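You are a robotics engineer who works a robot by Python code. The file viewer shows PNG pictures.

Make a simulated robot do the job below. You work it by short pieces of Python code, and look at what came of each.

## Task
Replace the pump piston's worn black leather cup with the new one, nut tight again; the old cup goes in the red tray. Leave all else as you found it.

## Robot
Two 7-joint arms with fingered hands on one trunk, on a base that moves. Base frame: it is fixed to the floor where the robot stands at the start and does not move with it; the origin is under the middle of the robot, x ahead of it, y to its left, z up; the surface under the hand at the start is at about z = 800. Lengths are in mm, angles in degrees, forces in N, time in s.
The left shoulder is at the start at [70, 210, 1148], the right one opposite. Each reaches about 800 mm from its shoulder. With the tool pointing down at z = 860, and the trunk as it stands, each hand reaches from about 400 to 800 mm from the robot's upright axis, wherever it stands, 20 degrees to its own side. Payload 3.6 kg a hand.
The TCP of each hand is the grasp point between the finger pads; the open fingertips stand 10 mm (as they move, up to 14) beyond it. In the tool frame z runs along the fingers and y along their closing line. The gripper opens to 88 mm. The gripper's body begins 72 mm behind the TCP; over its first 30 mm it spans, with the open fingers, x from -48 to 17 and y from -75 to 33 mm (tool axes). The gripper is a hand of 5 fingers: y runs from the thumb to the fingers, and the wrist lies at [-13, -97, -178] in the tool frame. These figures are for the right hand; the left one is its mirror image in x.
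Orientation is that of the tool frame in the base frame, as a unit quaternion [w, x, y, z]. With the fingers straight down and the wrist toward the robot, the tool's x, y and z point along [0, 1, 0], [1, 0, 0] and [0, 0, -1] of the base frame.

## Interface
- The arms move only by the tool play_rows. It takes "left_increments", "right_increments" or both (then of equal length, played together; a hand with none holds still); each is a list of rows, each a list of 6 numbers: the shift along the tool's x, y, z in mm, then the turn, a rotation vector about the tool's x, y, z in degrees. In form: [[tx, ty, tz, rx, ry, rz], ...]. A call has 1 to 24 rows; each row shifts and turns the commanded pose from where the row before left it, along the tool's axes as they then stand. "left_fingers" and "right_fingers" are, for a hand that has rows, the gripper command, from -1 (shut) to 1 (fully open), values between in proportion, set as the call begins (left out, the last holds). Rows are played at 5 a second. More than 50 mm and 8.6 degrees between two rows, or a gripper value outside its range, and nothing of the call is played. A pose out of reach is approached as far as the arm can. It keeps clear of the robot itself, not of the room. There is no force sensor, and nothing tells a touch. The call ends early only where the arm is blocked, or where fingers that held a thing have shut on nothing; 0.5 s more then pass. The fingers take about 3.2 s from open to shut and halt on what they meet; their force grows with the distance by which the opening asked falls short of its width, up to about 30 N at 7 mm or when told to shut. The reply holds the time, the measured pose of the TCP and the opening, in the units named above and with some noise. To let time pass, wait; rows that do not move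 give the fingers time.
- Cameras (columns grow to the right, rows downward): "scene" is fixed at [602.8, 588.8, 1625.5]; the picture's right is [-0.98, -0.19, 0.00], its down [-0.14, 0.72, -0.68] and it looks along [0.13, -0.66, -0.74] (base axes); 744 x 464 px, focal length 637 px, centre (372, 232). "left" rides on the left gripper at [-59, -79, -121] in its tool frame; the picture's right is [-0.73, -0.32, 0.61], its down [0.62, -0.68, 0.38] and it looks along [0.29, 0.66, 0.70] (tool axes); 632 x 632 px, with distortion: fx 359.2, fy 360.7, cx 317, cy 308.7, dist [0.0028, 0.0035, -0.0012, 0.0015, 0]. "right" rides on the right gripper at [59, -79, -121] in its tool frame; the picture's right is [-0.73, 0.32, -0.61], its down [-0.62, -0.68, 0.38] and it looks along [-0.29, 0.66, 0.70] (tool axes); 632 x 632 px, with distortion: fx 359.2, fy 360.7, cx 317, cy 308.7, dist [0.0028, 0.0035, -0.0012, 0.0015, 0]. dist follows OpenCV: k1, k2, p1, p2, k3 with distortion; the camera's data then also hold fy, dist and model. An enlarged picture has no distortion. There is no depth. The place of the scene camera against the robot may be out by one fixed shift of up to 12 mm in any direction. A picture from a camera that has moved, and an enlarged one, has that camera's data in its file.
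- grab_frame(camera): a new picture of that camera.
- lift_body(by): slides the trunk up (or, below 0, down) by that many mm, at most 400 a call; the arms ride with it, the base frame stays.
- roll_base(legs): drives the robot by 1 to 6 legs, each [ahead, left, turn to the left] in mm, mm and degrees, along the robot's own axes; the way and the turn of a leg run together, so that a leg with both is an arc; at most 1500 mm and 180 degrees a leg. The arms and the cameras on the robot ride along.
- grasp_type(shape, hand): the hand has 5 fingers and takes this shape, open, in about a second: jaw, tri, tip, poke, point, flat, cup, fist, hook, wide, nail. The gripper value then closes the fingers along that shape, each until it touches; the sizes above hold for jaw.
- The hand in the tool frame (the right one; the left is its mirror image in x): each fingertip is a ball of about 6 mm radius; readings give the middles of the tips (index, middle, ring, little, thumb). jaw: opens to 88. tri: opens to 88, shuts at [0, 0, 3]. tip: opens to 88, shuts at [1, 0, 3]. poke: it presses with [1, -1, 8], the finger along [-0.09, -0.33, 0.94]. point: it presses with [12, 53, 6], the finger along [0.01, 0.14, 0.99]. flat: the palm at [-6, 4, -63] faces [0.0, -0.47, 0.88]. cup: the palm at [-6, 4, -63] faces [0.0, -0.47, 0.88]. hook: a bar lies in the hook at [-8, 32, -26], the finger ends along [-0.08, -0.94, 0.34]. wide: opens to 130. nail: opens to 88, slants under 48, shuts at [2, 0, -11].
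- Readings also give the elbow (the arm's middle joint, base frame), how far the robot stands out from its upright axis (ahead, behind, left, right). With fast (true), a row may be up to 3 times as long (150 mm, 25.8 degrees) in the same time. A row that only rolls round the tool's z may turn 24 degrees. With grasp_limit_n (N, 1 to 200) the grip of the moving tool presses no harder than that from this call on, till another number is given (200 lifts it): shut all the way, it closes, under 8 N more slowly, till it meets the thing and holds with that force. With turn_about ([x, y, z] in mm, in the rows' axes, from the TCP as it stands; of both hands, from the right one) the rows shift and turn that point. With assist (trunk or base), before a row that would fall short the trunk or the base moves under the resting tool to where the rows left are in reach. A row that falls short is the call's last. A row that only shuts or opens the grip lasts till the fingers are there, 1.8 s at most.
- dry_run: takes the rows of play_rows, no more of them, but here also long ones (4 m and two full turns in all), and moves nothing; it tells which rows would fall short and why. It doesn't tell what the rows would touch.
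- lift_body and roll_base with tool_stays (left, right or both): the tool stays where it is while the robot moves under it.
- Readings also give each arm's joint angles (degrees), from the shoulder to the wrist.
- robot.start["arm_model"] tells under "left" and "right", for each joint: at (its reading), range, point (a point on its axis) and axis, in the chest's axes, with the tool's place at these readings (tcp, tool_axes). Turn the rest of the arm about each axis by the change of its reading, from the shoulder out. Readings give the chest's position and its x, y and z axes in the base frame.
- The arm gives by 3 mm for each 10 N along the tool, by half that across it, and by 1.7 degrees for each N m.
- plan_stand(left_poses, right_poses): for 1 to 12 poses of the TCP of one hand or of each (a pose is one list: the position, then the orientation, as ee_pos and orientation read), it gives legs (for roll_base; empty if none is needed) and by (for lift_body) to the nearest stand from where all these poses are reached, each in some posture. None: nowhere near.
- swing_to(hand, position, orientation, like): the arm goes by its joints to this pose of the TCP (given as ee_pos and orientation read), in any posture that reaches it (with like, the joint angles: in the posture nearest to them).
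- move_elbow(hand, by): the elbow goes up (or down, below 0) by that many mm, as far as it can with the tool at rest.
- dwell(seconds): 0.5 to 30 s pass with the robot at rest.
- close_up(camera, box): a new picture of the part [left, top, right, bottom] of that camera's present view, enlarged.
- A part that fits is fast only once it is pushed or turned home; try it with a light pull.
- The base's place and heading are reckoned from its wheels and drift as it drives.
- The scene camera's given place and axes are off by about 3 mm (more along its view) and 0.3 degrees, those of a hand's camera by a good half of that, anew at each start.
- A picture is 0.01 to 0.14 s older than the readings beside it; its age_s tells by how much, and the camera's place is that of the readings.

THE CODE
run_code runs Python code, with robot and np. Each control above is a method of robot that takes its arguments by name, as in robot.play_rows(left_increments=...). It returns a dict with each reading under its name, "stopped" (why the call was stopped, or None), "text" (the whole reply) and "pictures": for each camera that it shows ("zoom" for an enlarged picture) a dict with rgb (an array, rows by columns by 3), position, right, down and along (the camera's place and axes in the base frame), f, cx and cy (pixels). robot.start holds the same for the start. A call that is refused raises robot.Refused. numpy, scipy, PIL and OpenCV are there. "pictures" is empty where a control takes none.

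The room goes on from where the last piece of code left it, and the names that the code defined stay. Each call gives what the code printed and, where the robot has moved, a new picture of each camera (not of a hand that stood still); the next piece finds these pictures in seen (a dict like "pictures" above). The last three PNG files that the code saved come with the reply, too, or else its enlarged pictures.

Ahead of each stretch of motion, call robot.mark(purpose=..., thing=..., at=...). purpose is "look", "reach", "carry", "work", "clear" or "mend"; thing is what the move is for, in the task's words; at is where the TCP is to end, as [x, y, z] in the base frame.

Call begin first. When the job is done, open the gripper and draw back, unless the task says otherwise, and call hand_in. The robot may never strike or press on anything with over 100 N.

Request:
begin()

```text
The code runs in /workdir/runs/start0.
t: 0.0
left_ee_pos: [468.9, 206.0, 1132.4]
left_orientation: [-0.001, 0.707, 0.707, -0.001]
left_width: 87.7
left_shape: jaw
left_fingertips: [[-5.3, 49.3, 2.5], [8.5, 50.0, 2.8], [22.9, 49.5, -0.2], [36.2, 47.7, -16.0], [0.3, -50.0, 0.4]]
left_joint angles: [-18.3, 133.3, 37.1, 121.9, 98.0, -56.5, 61.9]
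left_elbow: [161.7, 420.5, 1352.7]
right_ee_pos: [473.2, -226.2, 1129.5]
right_orientation: [0.0, 0.707, 0.708, 0.0]
right_width: 87.7
right_shape: jaw
right_fingertips: [[5.8, 49.3, 2.1], [-9.3, 50.2, 3.1], [-23.6, 50.8, -0.1], [-35.5, 47.7, -15.8], [-0.2, -50.5, 1.1]]
right_joint angles: [-13.0, 136.1, 27.6, 121.1, 101.4, -49.9, 57.4]
right_elbow: [145.8, -414.6, 1365.5]
trunk travel left (down, up): [-683.0, 257.0]
robot x, y, heading: [-2.2, -1.4, 0.4]
stands out: [537.0, 267.0, 498.0, 491.0]
chest position: [2.9, -0.4, 1147.6]
chest axes: [[1.0, 0.0, -0.002], [0.0, 1.0, 0.0], [0.002, 0.0, 1.0]]
at 0 s; pictures: scene, right, left
```

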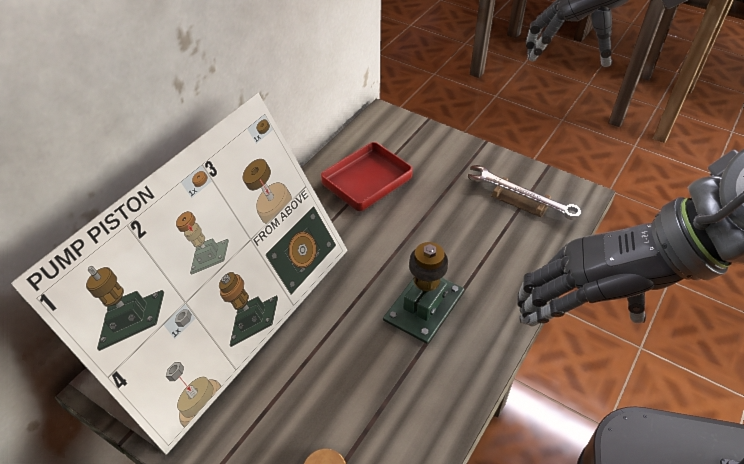

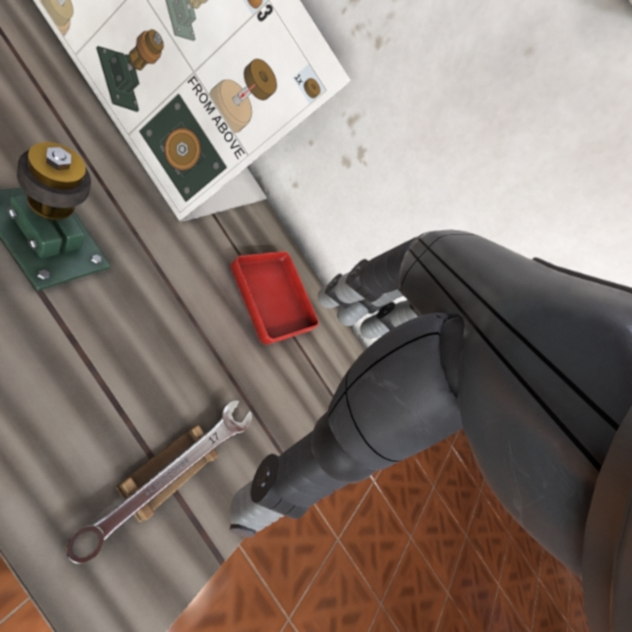

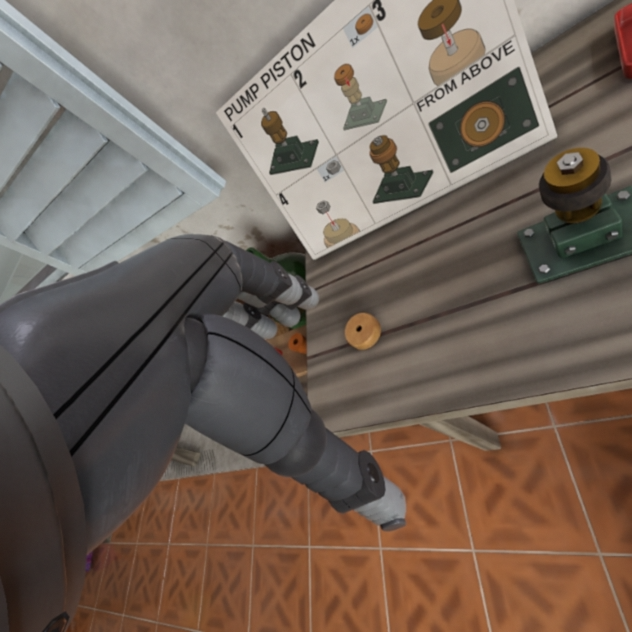

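```python
from PIL import Image
import json
print(robot.start.keys())
print(robot.start["arm_model"])
def zoom(cam, box, name):
    r=robot.close_up(camera=cam, box=box)
    p=r["pictures"]["zoom"]
    Image.fromarray(p["rgb"]).save(name)
    return p
z1=zoom("scene",[0,80,360,460],"z1.png")
z2=zoom("scene",[370,230,480,350],"z2.png")
z3=zoom("right",[0,125,130,300],"z3.png")
for k,v in z1.items():
    if k!='rgb': print(k,v)
print(z1['rgb'].shape)
for c,p in robot.start["pictures"].items():
    print(c,{k:v for k,v in p.items() if k!='rgb'})
```

```text
dict_keys(['stopped', 'text', 't', 'left_ee_pos', 'left_orientation', 'left_width', 'left_shape', 'left_fingertips', 'left_joint angles', 'left_elbow', 'right_ee_pos', 'right_orientation', 'right_width', 'right_shape', 'right_fingertips', 'right_joint angles', 'right_elbow', 'trunk travel left (down, up)', 'robot x, y, heading', 'stands out', 'chest position', 'chest axes', 'pictures', 'arm_model'])
{'left': {'at': [-18.34, 133.33, 37.11, 121.9, 97.98, -56.53, 61.9], 'range': [[-66.0, 170.0], [-23.0, 147.0], [-147.0, 147.0], [2.0, 144.0], [-164.0, 164.0], [-81.0, 81.0], [-172.0, 172.0]], 'point': [[67.7, 142.4, 0.3], [67.7, 210.3, 0.3], [87.5, 277.2, 60.3], [159.6, 421.4, 205.1], [238.9, 364.4, 204.9], [366.8, 218.7, 164.9], [400.1, 218.7, 121.1]], 'axis': [[0.0, -1.0, 0.0], [0.9498, 0.0, -0.3127], [-0.2146, -0.7274, -0.6517], [0.3917, 0.5472, -0.7397], [-0.6462, 0.7359, 0.2022], [-0.703, -0.471, -0.5329], [-0.6041, 0.0001, 0.7969]], 'slides': [False, False, False, False, False, False, False], 'tcp': [464.2, 206.1, -12.6], 'tool_axes': [[0.0001, 1.0, -0.0001], [1.0, -0.0001, 0.0029], [0.0029, -0.0001, -1.0]]}, 'right': {'at': [-13.03, 136.05, 27.61, 121.1, 101.38, -49.9, 57.36], 'range': [[-66.0, 170.0], [-23.0, 147.0],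 [-147.0, 147.0], [2.0, 144.0], [-164.0, 164.0], [-81.0, 81.0], [-172.0, 172.0]], 'point': [[67.7, -142.4, 0.3], [67.7, -210.3, 0.3], [82.5, -274.2, 64.9], [144.3, -413.5, 218.9], [229.3, -365.7, 213.6], [371.5, -238.2, 161.4], [404.7, -238.1, 117.6]], 'axis': [[0.0, -1.0, 0.0], [-0.9747, 0.0, 0.2235], [0.1609, -0.694, 0.7018], [-0.3142, 0.638, 0.703], [0.718, 0.6442, -0.2637], [0.6709, -0.5395, 0.5087], [0.6044, 0.0003, -0.7967]], 'slides': [False, False, False, False, False, False, False], 'tcp': [468.9, -225.5, -16.1], 'tool_axes': [[0.0, 1.0, 0.0003], [1.0, 0.0, 0.0032], [0.0032, 0.0003, -1.0]]}}
position [ 602.8  588.8 1625.5]
right [-0.9827 -0.1854  0.    ]
down [-0.1366  0.7239 -0.6762]
along [ 0.1254 -0.6645 -0.7367]
f 778.3
cx 454.2
cy 185.6
age_s 0.038
(464, 744, 3)
scene {'position': array([ 602.8,  588.8, 1625.5]), 'right': array([-0.9827, -0.1854,  0.    ]), 'down': array([-0.1366,  0.7239, -0.6762]), 'along': array([ 0.1254, -0.6645, -0.7367]), 'f': 637.4, 'cx': 372.0, 'cy': 232.0, 'age_s': 0.038}
right {'position': array([ 394.6, -168.8, 1251.6]), 'right': array([ 0.3234, -0.726 ,  0.6069]), 'down': array([-0.6817, -0.6236, -0.3826]), 'along': array([ 0.6563, -0.29  , -0.6965]), 'f': 359.2, 'cx': 317.0, 'cy': 308.7, 'fy': 360.7, 'dist': array([ 0.0028,  0.0035, -0.0012,  0.0015,  0.    ]), 'model': 'radial', 'age_s': 0.053}
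left {'position': array([ 388.6,  145.8, 1253.6]), 'right': array([-0.3229, -0.7259, -0.6072]), 'down': array([-0.6821,  0.6233, -0.3824]), 'along': array([ 0.6561,  0.2906, -0.6964]), 'f': 359.2, 'cx': 317.0, 'cy': 308.7, 'fy': 360.7, 'dist': array([ 0.0028,  0.0035, -0.0012,  0.0015,  0.    ]), 'model': 'radial', 'age_s': 0.04}
at 0 s; pictures: z1.png, z2.png, z3.png
```

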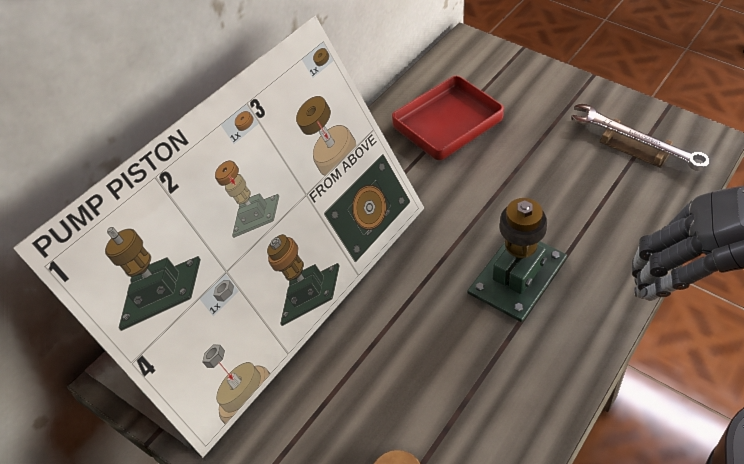

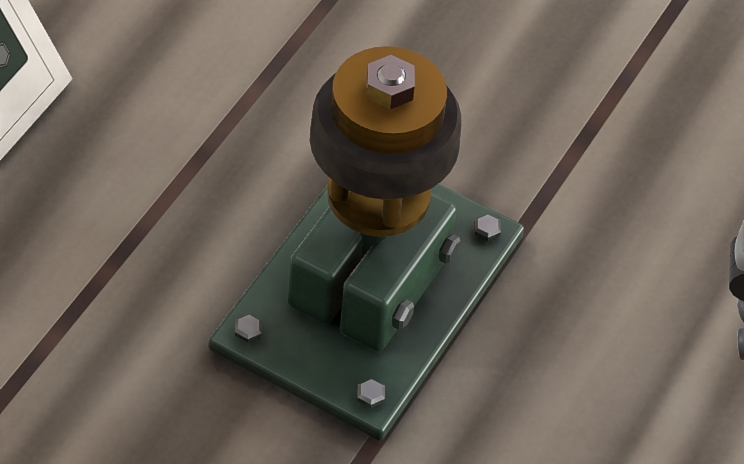

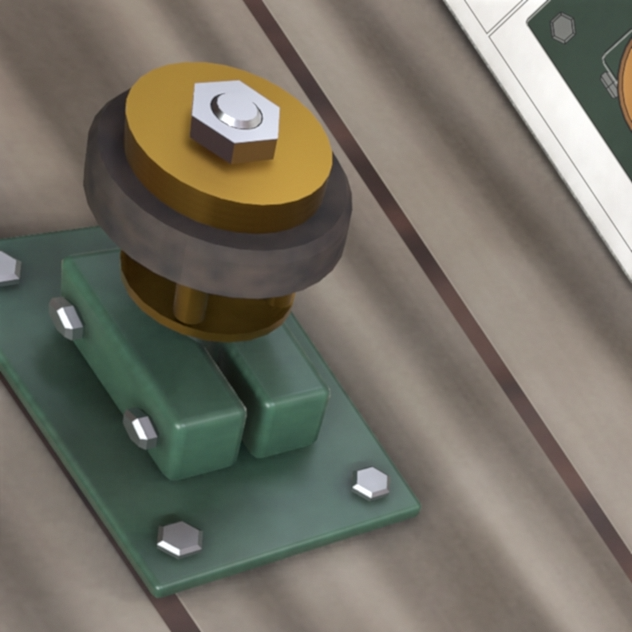

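```python
z4=zoom("left",[215,0,395,180],"z1.png")
z5=zoom("left",[380,0,560,180],"z2.png")
z6=zoom("left",[280,110,440,270],"z3.png")
```

```text
at 0 s; pictures: z1.png, z2.png, z3.png
```

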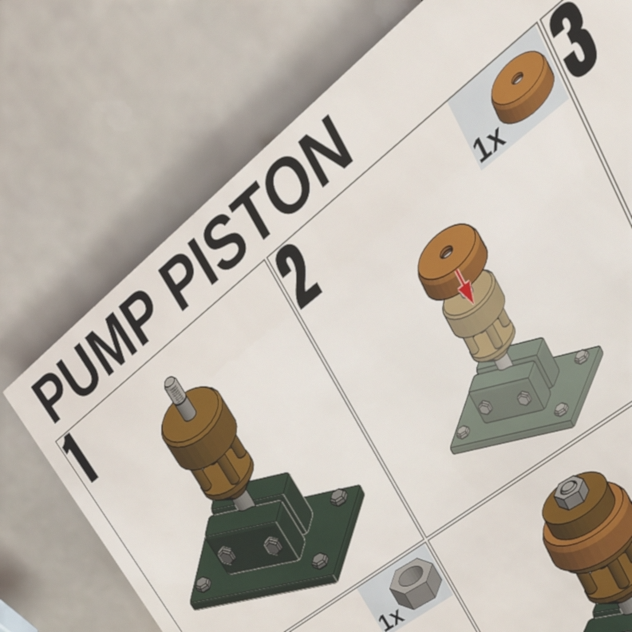

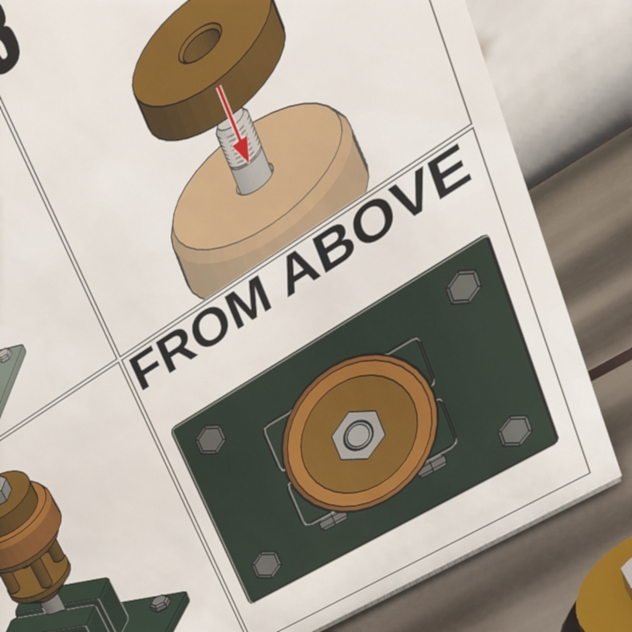

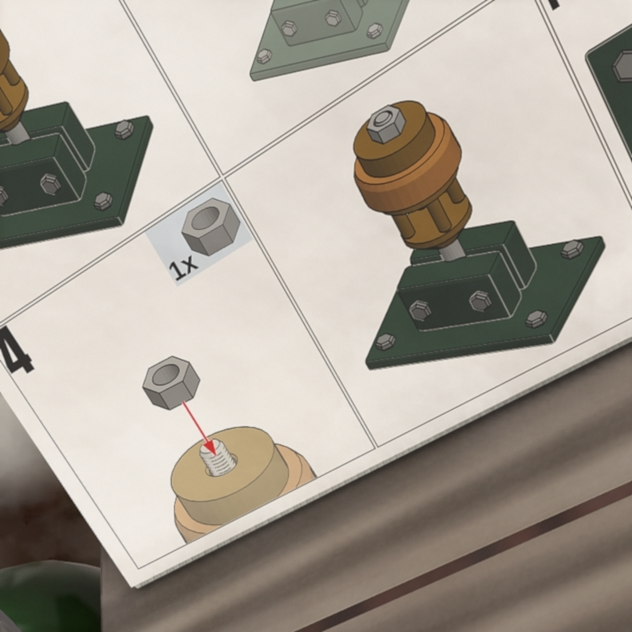

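```python
z7=zoom("left",[310,280,415,385],"z1.png")
z8=zoom("left",[515,135,632,252],"z2.png")
z9=zoom("right",[60,380,260,580],"z3.png")
```

```text
at 0 s; pictures: z1.png, z2.png, z3.png
```

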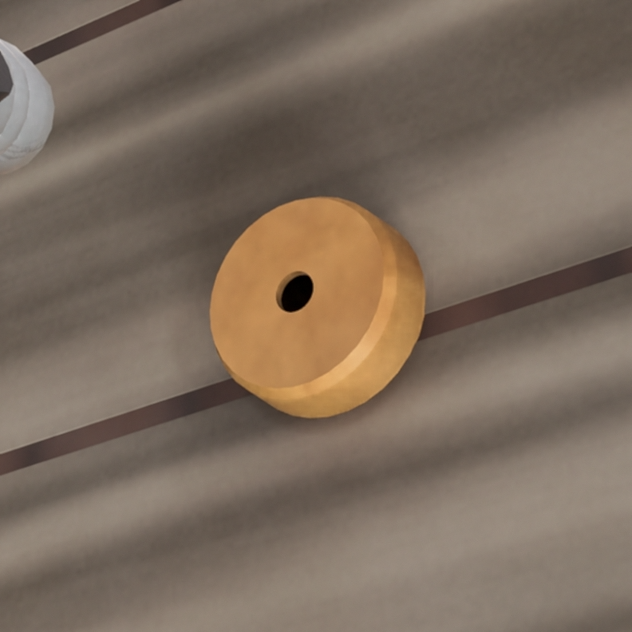

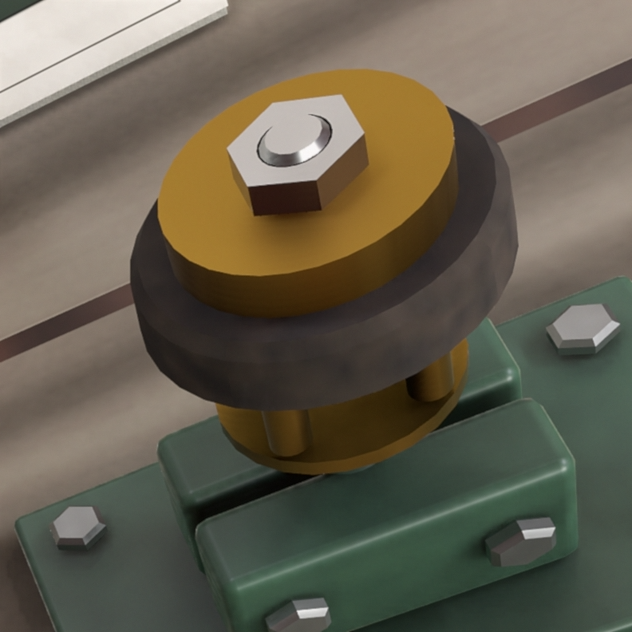

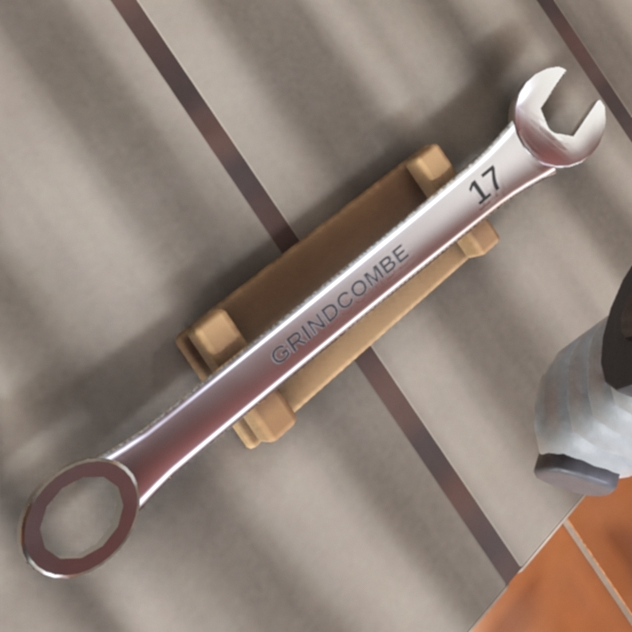

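```python
import cv2
from scipy.spatial.transform import Rotation as Rot
from scipy.optimize import least_squares
np.set_printoptions(precision=2, suppress=True, linewidth=160)
def ray(c,u,v):
    fx=c['f']; fy=c.get('fy',fx)
    if 'dist' in c and c['dist'] is not None:
        K=np.array([[fx,0,c['cx']],[0,fy,c['cy']],[0,0,1]])
        x,y=cv2.undistortPoints(np.array([[[u,v]]],float),K,np.array(c['dist'],float))[0,0]
    else:
        x=(u-c['cx'])/fx; y=(v-c['cy'])/fy
    d=np.array(c['right'])*x+np.array(c['down'])*y+np.array(c['along'])
    return np.array(c['position'],float), d/np.linalg.norm(d)
def proj(c,P):
    P=np.atleast_2d(np.array(P,float))-np.array(c['position'])
    x=P@np.array(c['right']); y=P@np.array(c['down']); z=P@np.array(c['along'])
    x=x/z;y=y/z
    if 'dist' in c and c['dist'] is not None:
        k1,k2,p1,p2,k3=c['dist']; r2=x*x+y*y
        s=1+k1*r2+k2*r2**2+k3*r2**3
        x,y=x*s+2*p1*x*y+p2*(r2+2*x*x), y*s+p1*(r2+2*y*y)+2*p2*x*y
    return np.stack([c['f']*x+c['cx'], c.get('fy',c['f'])*y+c['cy']],1)
def tri(*obs):
    A=np.zeros((3,3));b=np.zeros(3);R=[]
    for c,u,v in obs:
        o,d=ray(c,u,v);M=np.eye(3)-np.outer(d,d);A+=M;b+=M@o;R.append((o,M))
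    P=np.linalg.solve(A,b)
    return P,[round(float(np.linalg.norm(M@(P-o))),2) for o,M in R]
def onz(c,u,v,z):
    o,d=ray(c,u,v);return o+d*(z-o[2])/d[2]
for z in (z2,z3,z8,z9,z7):
    print({k:v for k,v in z.items() if k!='rgb'})
print("stud top LR",tri((z3,236,107),(z8,294,136)))
print("stud top all",tri((z3,236,107),(z8,294,136),(z2,391,72)))
print("bolt (near,right) ",tri((z3,179,536),(z8,583,322)), tri((z3,179,536),(z8,583,322),(z2,488,224)))
print("bolt (far, left)",tri((z8,76,524),(z2,247,325)))
zw=zoom("scene",[460,150,590,230],"z1.png")
zt=zoom("scene",[310,135,425,215],"z2.png")
zt2=zoom("right",[220,240,330,350],"z3.png")
```

```text
{'position': array([ 602.8,  588.8, 1625.5]), 'right': array([-0.98, -0.19,  0.  ]), 'down': array([-0.14,  0.72, -0.68]), 'along': array([ 0.13, -0.66, -0.74]), 'f': 2464.7, 'cx': 167.1, 'cy': 7.7, 'age_s': 0.038}
{'position': array([ 394.6, -168.8, 1251.6]), 'right': array([ 0.32, -0.73,  0.61]), 'down': array([-0.68, -0.62, -0.38]), 'along': array([ 0.66, -0.29, -0.7 ]), 'f': 1304.9, 'cx': 1172.7, 'cy': 662.1, 'age_s': 0.053}
{'position': array([ 388.6,  145.8, 1253.6]), 'right': array([-0.32, -0.73, -0.61]), 'down': array([-0.68,  0.62, -0.38]), 'along': array([ 0.66,  0.29, -0.7 ]), 'f': 1954.1, 'cx': -1068.8, 'cy': 934.8, 'age_s': 0.04}
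{'position': array([ 394.6, -168.8, 1251.6]), 'right': array([ 0.32, -0.73,  0.61]), 'down': array([-0.68, -0.62, -0.38]), 'along': array([ 0.66, -0.29, -0.7 ]), 'f': 1133.8, 'cx': 812.0, 'cy': -222.8, 'age_s': 0.053}
{'position': array([ 388.6,  145.8, 1253.6]), 'right': array([-0.32, -0.73, -0.61]), 'down': array([-0.68,  0.62, -0.38]), 'along': array([ 0.66,  0.29, -0.7 ]), 'f': 2165.3, 'cx': 42.2, 'cy': 172.7, 'age_s': 0.04}
stud top LR (array([623.31,  -8.79, 938.06]), [1.84, 1.84])
stud top all (array([627.34, -10.39, 937.34]), [2.79, 4.68, 6.36])
bolt (near,right)  (array([588.46, -46.68, 846.64]), [20.52, 20.52]) (array([591.67, -43.69, 833.71]), [18.39, 24.09, 9.1])
bolt (far, left) (array([675.46,  18.61, 804.11]), [5.3, 5.3])
at 0 s; pictures: z1.png, z2.png, z3.png
```

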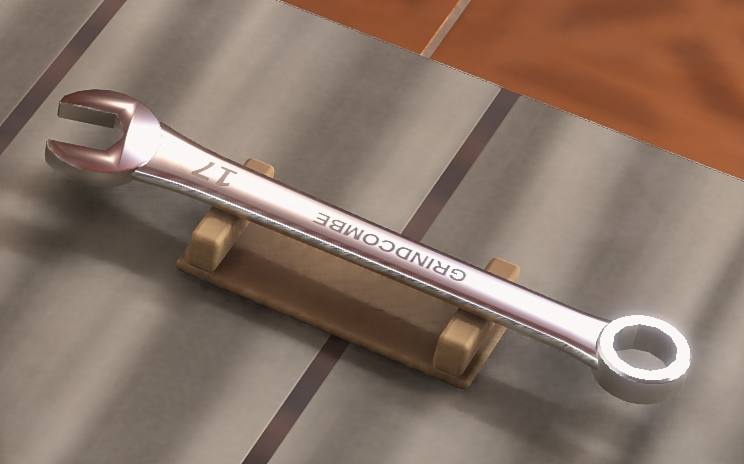

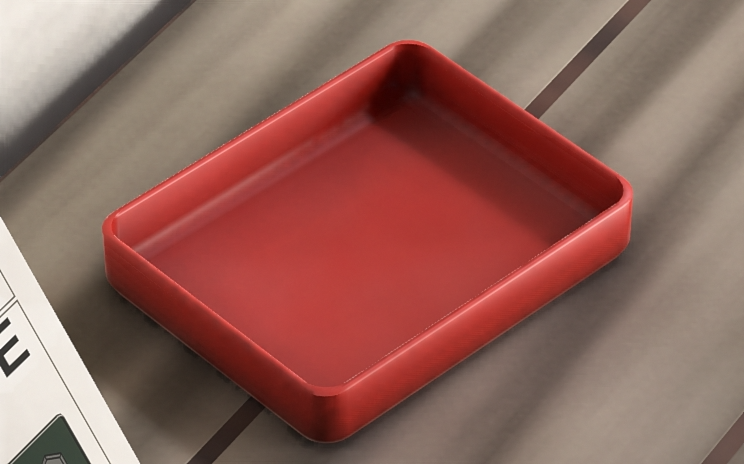

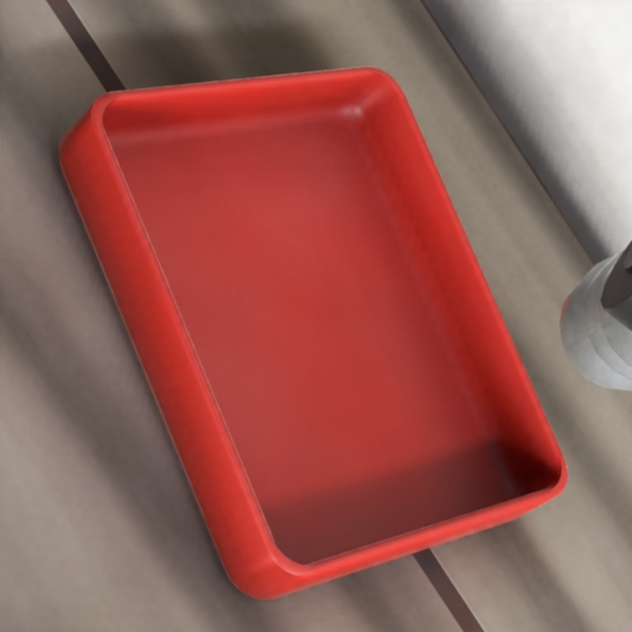

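```python
zl_b=zoom("left",[505,165,632,292],"z1.png")
zr_s=zoom("right",[120,85,270,235],"z2.png")
zs_s=zoom("scene",[240,190,360,310],"z3.png")
```

```text
at 0 s; pictures: z1.png, z2.png, z3.png
```

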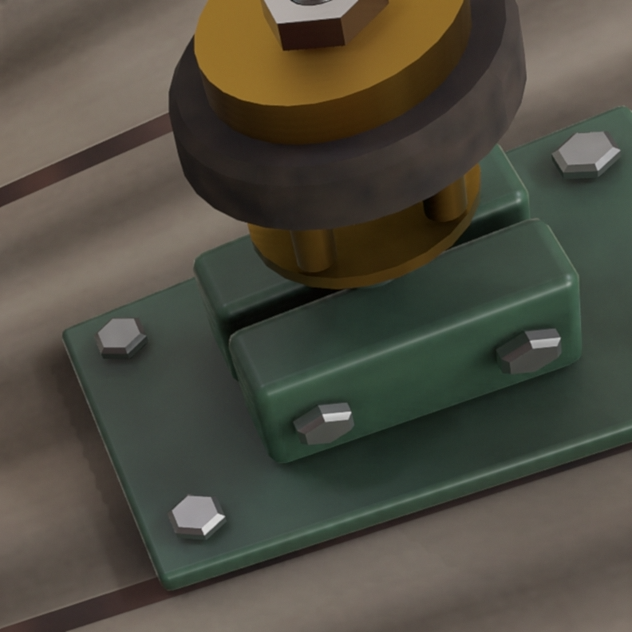

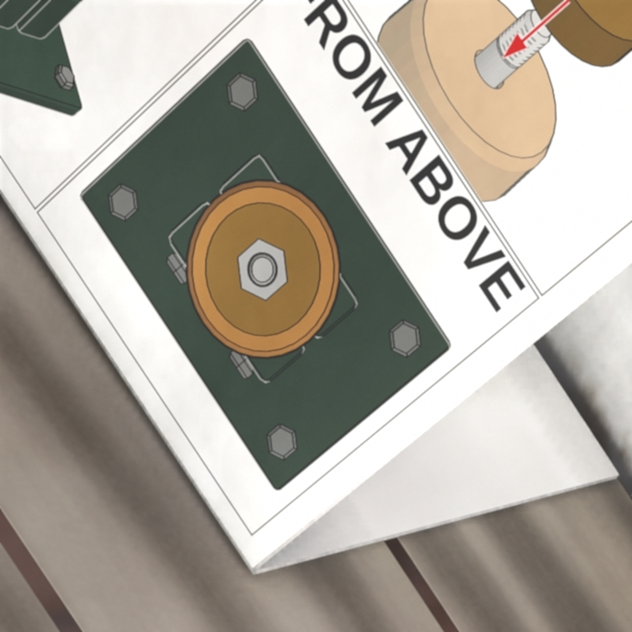

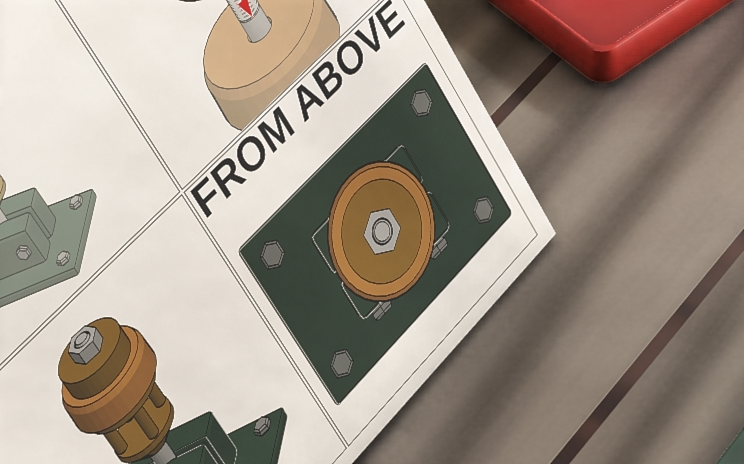

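```python
def tag(c,name): c['name']=name; return c
for z in (z1,z2,zw,zt,zs_s): tag(z,'scene')
for z in (z3,z9,zt2,zr_s): tag(z,'right')
for z in (z4,z5,z6,z7,z8,zl_b): tag(z,'left')
def zoom(cam, box, name=None):
    r=robot.close_up(camera=cam, box=[int(round(b)) for b in box])
    p=r["pictures"]["zoom"]; p['name']=cam
    if name: Image.fromarray(p["rgb"]).save(name)
    return p
CAL={'scene':np.zeros(6),'left':np.zeros(6),'right':np.zeros(6)}
def cor(c,cal=None):
    cal=CAL if cal is None else cal
    d=cal[c['name']]
    R=np.stack([c['right'],c['down'],c['along']],1)
    U,_,Vt=np.linalg.svd(R);R=U@Vt
    R2=R@Rot.from_rotvec(np.radians(d[3:])).as_matrix()
    o=dict(c); o['position']=np.array(c['position'])+R@d[:3]
    o['right'],o['down'],o['along']=R2.T
    return o
OBS={
'stud':[(z3,236,107),(z8,294,136),(z2,391,72)],
'bFR':[(z3,371,480),(z8,583,322)],
'bNR':[(z3,179,536),(z2,488,224)],
'bNL':[(zl_b,196,514),(z2,371,390)],
'bFL':[(zl_b,119,335),(z2,247,325)],
'sC':[(z5,358,435),(zr_s,262,270),(zs_s,382,231)],
'sTL':[(z5,210,439),(zr_s,242,92),(zs_s,272,254)],
'sTR':[(z5,463,287),(zr_s,404,338),(zs_s,421,102)],
'sBR':[(z5,514,430),(zr_s,282,441),(zs_s,484,209)],
'sBL':[(z5,266,565),(zr_s,122,202),(zs_s,342,363)],
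'ring0':[(z9,79,519),(zw,643,347)],
}
def bundle(OBS,verbose=True):
    names=list(OBS); cams=['scene','left','right']
    x0=np.concatenate([CAL[c] for c in cams]+[tri(*[(cor(c),u,v) for c,u,v in OBS[n]])[0] for n in names])
    sig={'scene':[7,7,7,.3,.3,.3],'left':[1.3,1.3,2,.14,.14,.14],'right':[1.3,1.3,2,.14,.14,.14]}
    def res(x):
        cal={c:x[6*i:6*i+6] for i,c in enumerate(cams)}
        r=[cal[c]/np.array(sig[c]) for c in cams]
        for j,n in enumerate(names):
            P=x[18+3*j:21+3*j]
            for c,u,v in OBS[n]:
                cc=cor(c,cal); dist=np.linalg.norm(P-cc['position'])
                s=np.hypot(1.0,0.25*c['f']/dist*(c['name']!='scene'))
                r.append((proj(cc,P)[0]-[u,v])/s)
        return np.concatenate(r)
    s=least_squares(res,x0)
    cov=np.linalg.inv(s.jac.T@s.jac); sd=np.sqrt(np.diag(cov))
    for i,c in enumerate(cams): 
        CAL[c]=s.x[6*i:6*i+6]
        if verbose: print(c,CAL[c],sd[6*i:6*i+6])
    PT={n:s.x[18+3*j:21+3*j] for j,n in enumerate(names)}
    if verbose:
        for j,n in enumerate(names): print(n,PT[n],sd[18+3*j:21+3*j],[np.round(proj(cor(c),PT[n])[0]-[u,v],1).tolist() for c,u,v in OBS[n]])
    return PT
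PT=bundle(OBS)
```

```text
scene [ 6.82  1.87  2.34 -0.2   0.11 -0.27] [3.22 3.33 4.33 0.2  0.16 0.16]
left [-1.33 -0.69 -1.38  0.19  0.04  0.01] [1.14 1.12 1.51 0.11 0.12 0.12]
right [-0.69  0.92  2.03  0.01 -0.06 -0.12] [1.17 1.14 1.55 0.11 0.12 0.12]
stud [623.2  -10.24 938.35] [1.96 1.2  2.46] [[0.0, 0.6], [-0.9, -0.2], [0.5, -0.2]]
bFR [630.87 -65.34 814.73] [2.13 1.37 3.32] [[0.2, -0.3], [0.2, 0.2]]
bNR [578.78 -44.11 814.25] [1.91 1.31 3.33] [[-0.3, 0.2], [-0.3, -0.2]]
bNL [615.26  44.51 813.05] [2.08 1.36 3.38] [[-0.0, 0.5], [-0.2, -0.4]]
bFL [667.68  23.47 812.76] [2.32 1.37 3.36] [[0.0, -0.0], [0.0, 0.0]]
sC [823.05 -36.67 861.31] [3.12 1.4  3.05] [[0.0, 0.1], [0.0, -0.0], [-0.0, -0.0]]
sTL [854.75   3.24 885.92] [3.28 1.38 2.91] [[-0.1, 0.0], [0.1, 0.0], [0.1, 0.0]]
sTR [817.92 -87.02 886.2 ] [3.07 1.47 2.89] [[0.1, -0.6], [0.2, -0.1], [0.1, 0.8]]
sBR [791.22 -76.36 837.5 ] [2.96 1.46 3.2 ] [[0.7, -0.1], [-0.6, -0.2], [-0.6, -0.1]]
sBL [827.89  14.1  836.86] [3.17 1.39 3.21] [[-0.2, -0.3], [-0.0, 0.1], [0.1, 0.2]]
ring0 [ 395.2  -241.55  828.76] [1.46 2.04 4.13] [[0.2, -0.2], [0.2, 0.1]]
at 0 s; pictures: none, as the robot has not moved
```

```python
c8,c3,c2,c9,cw,c7=cor(z8),cor(z3),cor(z2),cor(z9),cor(zw),cor(z7)
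h8=[(343,95),(367,136),(318,180),(246,185),(227,148),(274,102)]
h3=[(194,83),(241,80),(280,107),(277,139),(234,143),(191,116)]
def hexfit(obs,x0):
    def res(x):
        r=[]
        for c,pts in obs:
            a=np.radians(x[4]+60*np.arange(6))
            H=np.stack([x[0]+x[3]*np.cos(a),x[1]+x[3]*np.sin(a),np.full(6,x[2])],1)
            q=proj(c,H)
            for p in pts:
                d=q-p; r.append(d[np.argmin((d**2).sum(1))])
        return np.concatenate(r)
    best=min((least_squares(res,list(x0[:4])+[a]) for a in (0,20,40)),key=lambda s:s.cost)
    return best.x,best.fun
x,f=hexfit([(c8,h8),(c3,h3)],[623.2,-10.2,937,9.8]);print(x,f)
def zat(c,u,v,xy):
    o,d=ray(c,u,v); t=((np.array(xy)-o[:2])@d[:2])/(d[:2]@d[:2]); return (o+t*d)
for c,t,b in [(c8,(246,185),(254,215)),(c8,(318,180),(322,210)),(c3,(234,143),(231,164))]:
    P=onz(c,*t,x[2]); print(P,zat(c,*b,P[:2]))
def circ(cx,cy,z,r,n=90):
    a=np.linspace(0,2*np.pi,n+1);return np.stack([cx+r*np.cos(a),cy+r*np.sin(a),np.full(n+1,z)],1)
def overlay(c,curves,name,scale=1.5,pts=()):
    im=cv2.resize(c['rgb'],None,fx=scale,fy=scale,interpolation=cv2.INTER_CUBIC).copy()
    cols=[(0,255,0),(255,0,0),(0,255,255),(255,0,255),(255,255,0),(0,100,255)]
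    for i,C in enumerate(curves):
        q=((proj(c,C)+0.5)*scale-0.5)*16
        cv2.polylines(im,[q.astype(np.int32)],False,cols[i%6],1,cv2.LINE_AA,4)
    for i,P in enumerate(pts):
        q=((proj(c,P)[0]+0.5)*scale-0.5)
        cv2.drawMarker(im,(int(round(q[0])),int(round(q[1]))),cols[i%6],cv2.MARKER_CROSS,12,1)
    Image.fromarray(im).save(name)
def circfit(obs,x0,free=(0,1,2,3)):
    x0=np.array(x0,float);free=list(free)
    def res(y):
        x=x0.copy();x[free]=y
        return np.array([np.linalg.norm(onz(c,u,v,x[2])[:2]-x[:2])-x[3] for c,pts in obs for u,v in pts])
    s=least_squares(res,x0[free]);x0[free]=s.x;return x0,s.fun
w,f=circfit([(c8,[(158,205),(255,276),(455,140),(360,69),(400,228),(210,120)]),(c3,[(125,112),(195,62),(331,160),(260,207),(170,178),(290,97)])],[623,-10,929,22]);print('washer',w,f)
cxy=x[:2]
cur=[circ(*cxy,w[2],w[3]),circ(*cxy,w[2]-12,w[3]),circ(*cxy,w[2]-12,27),circ(*cxy,w[2]-15,29),circ(*cxy,w[2]-30,29.5)]
overlay(c8,cur,'o1.png');overlay(c3,cur,'o2.png');overlay(c2,cur,'o3.png',2)
```

```text
[623.24 -10.41 936.95   9.96  37.14] [ 0.47 -1.02 -1.11 -2.61 -1.65  0.4   0.73  1.52 -0.35 -0.62 -0.11 -0.17  0.28  0.68 -1.97  1.01 -0.5   1.68  0.1   0.55 -0.77  0.54 -0.15 -0.66]
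[622.34  -0.68 936.95] [622.23  -0.86 928.83]
[613.91  -6.71 936.95] [614.    -6.58 929.25]
[615.56 -16.4  936.95] [615.6  -16.45 929.08]
washer [623.06 -10.43 928.77  21.12] [ 0.05 -0.26 -0.23 -0.04 -0.01  0.35 -0.15  0.28 -0.12  0.21  0.32 -0.39]
at 0 s; pictures: o1.png, o2.png, o3.png
```

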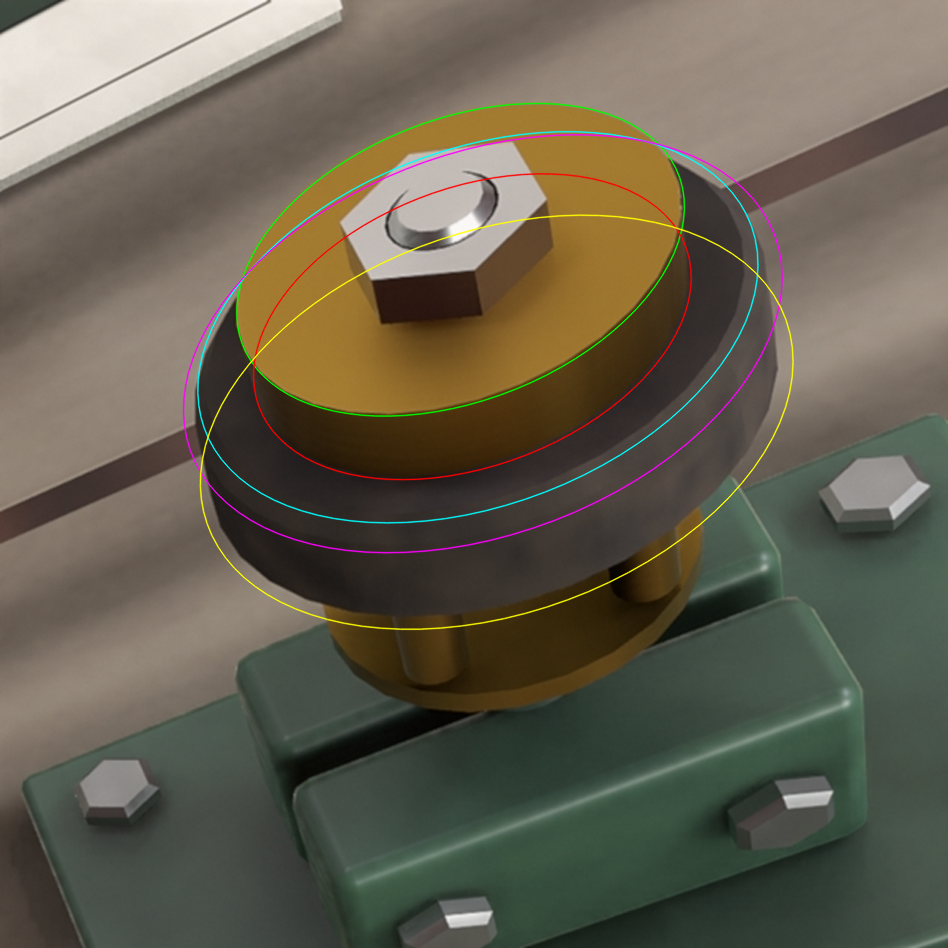

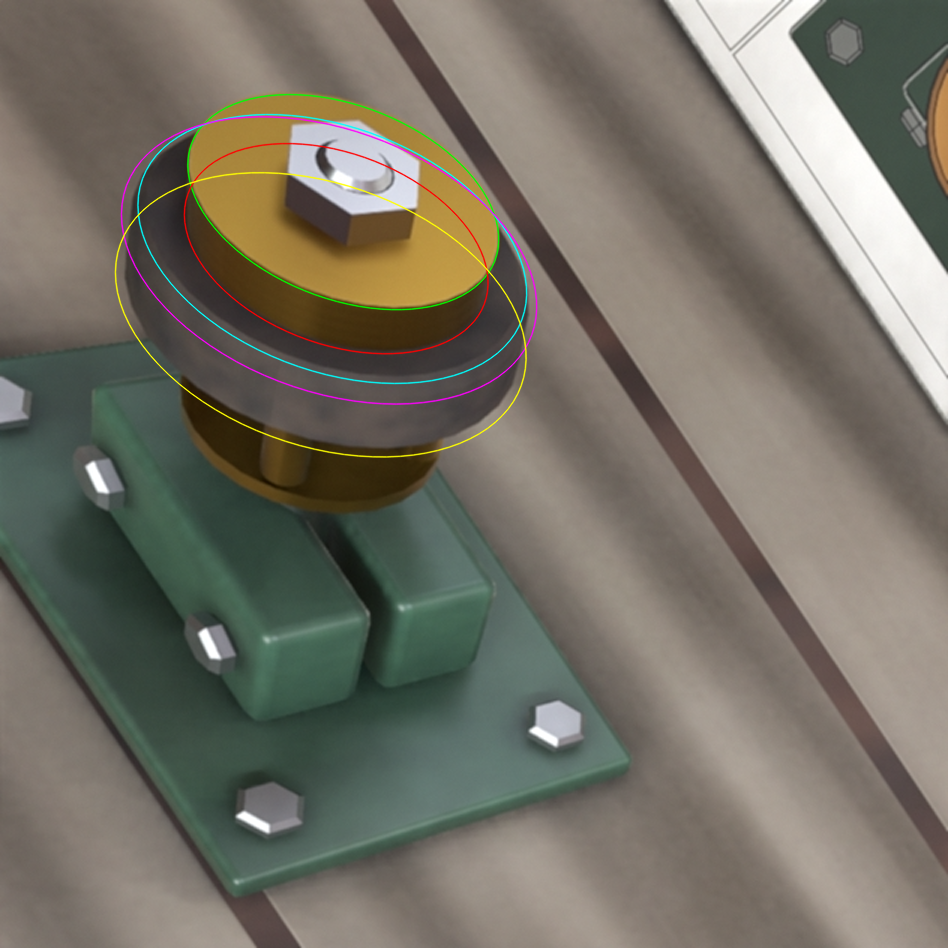

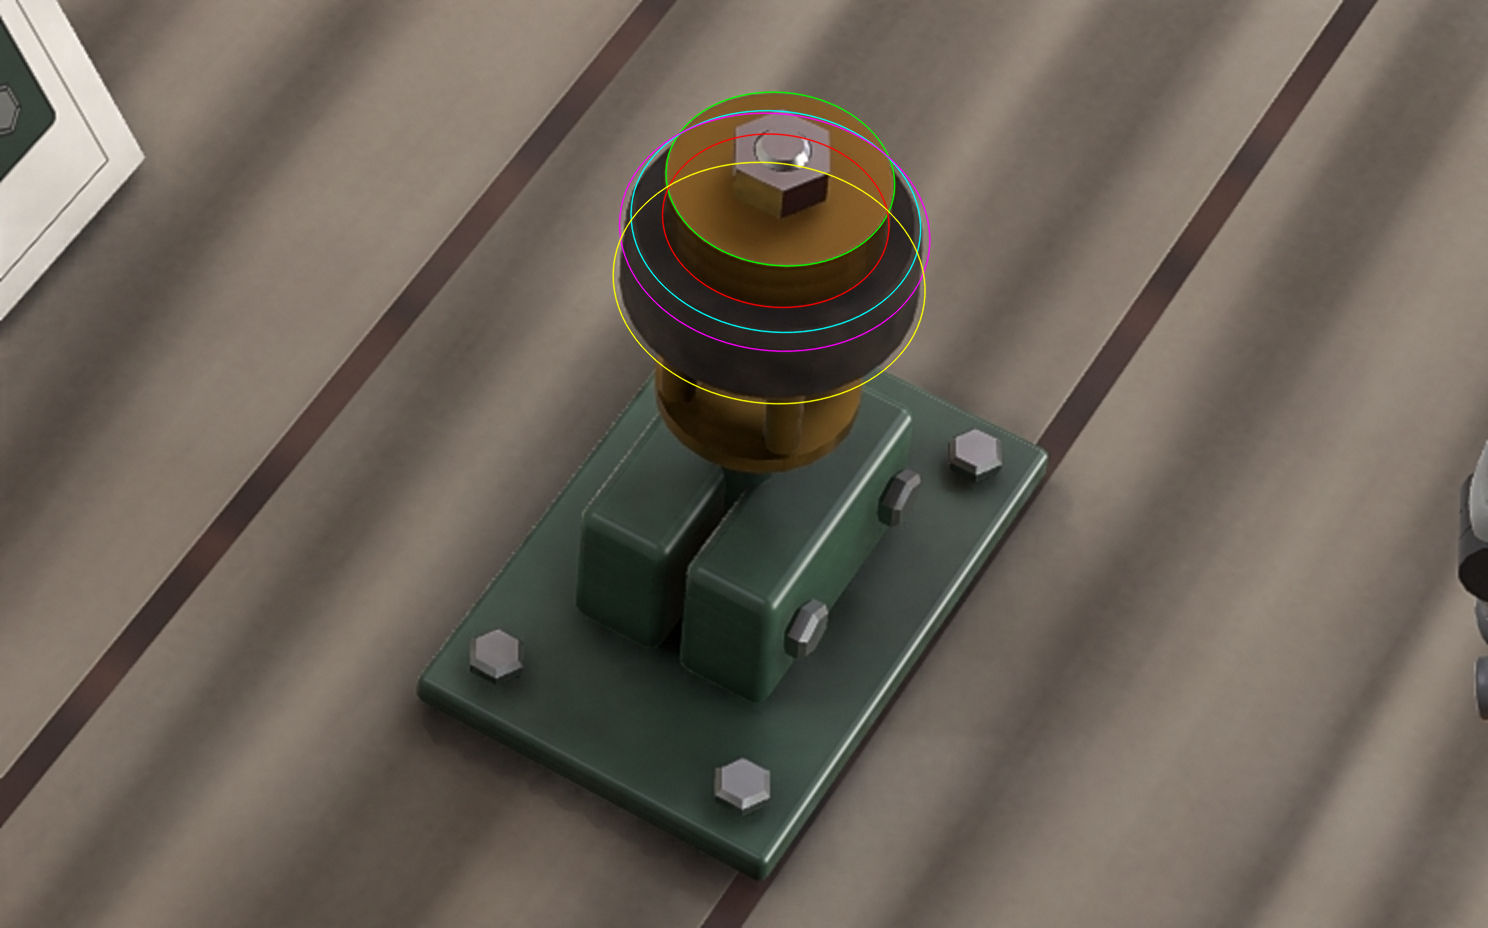

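```python
zr_ring=zoom("right",[55,470,160,575],"z1.png")
zr_open=zoom("right",[160,385,265,490],"z2.png")
zs_w=zoom("scene",[463,153,587,230],"z3.png")
for z,n in ((zr_ring,'z1.png'),(zr_open,'z2.png'),(zs_w,'z3.png')):
    overlay(z,[],n,2)
```

```text
at 0 s; pictures: z1.png, z2.png, z3.png
```

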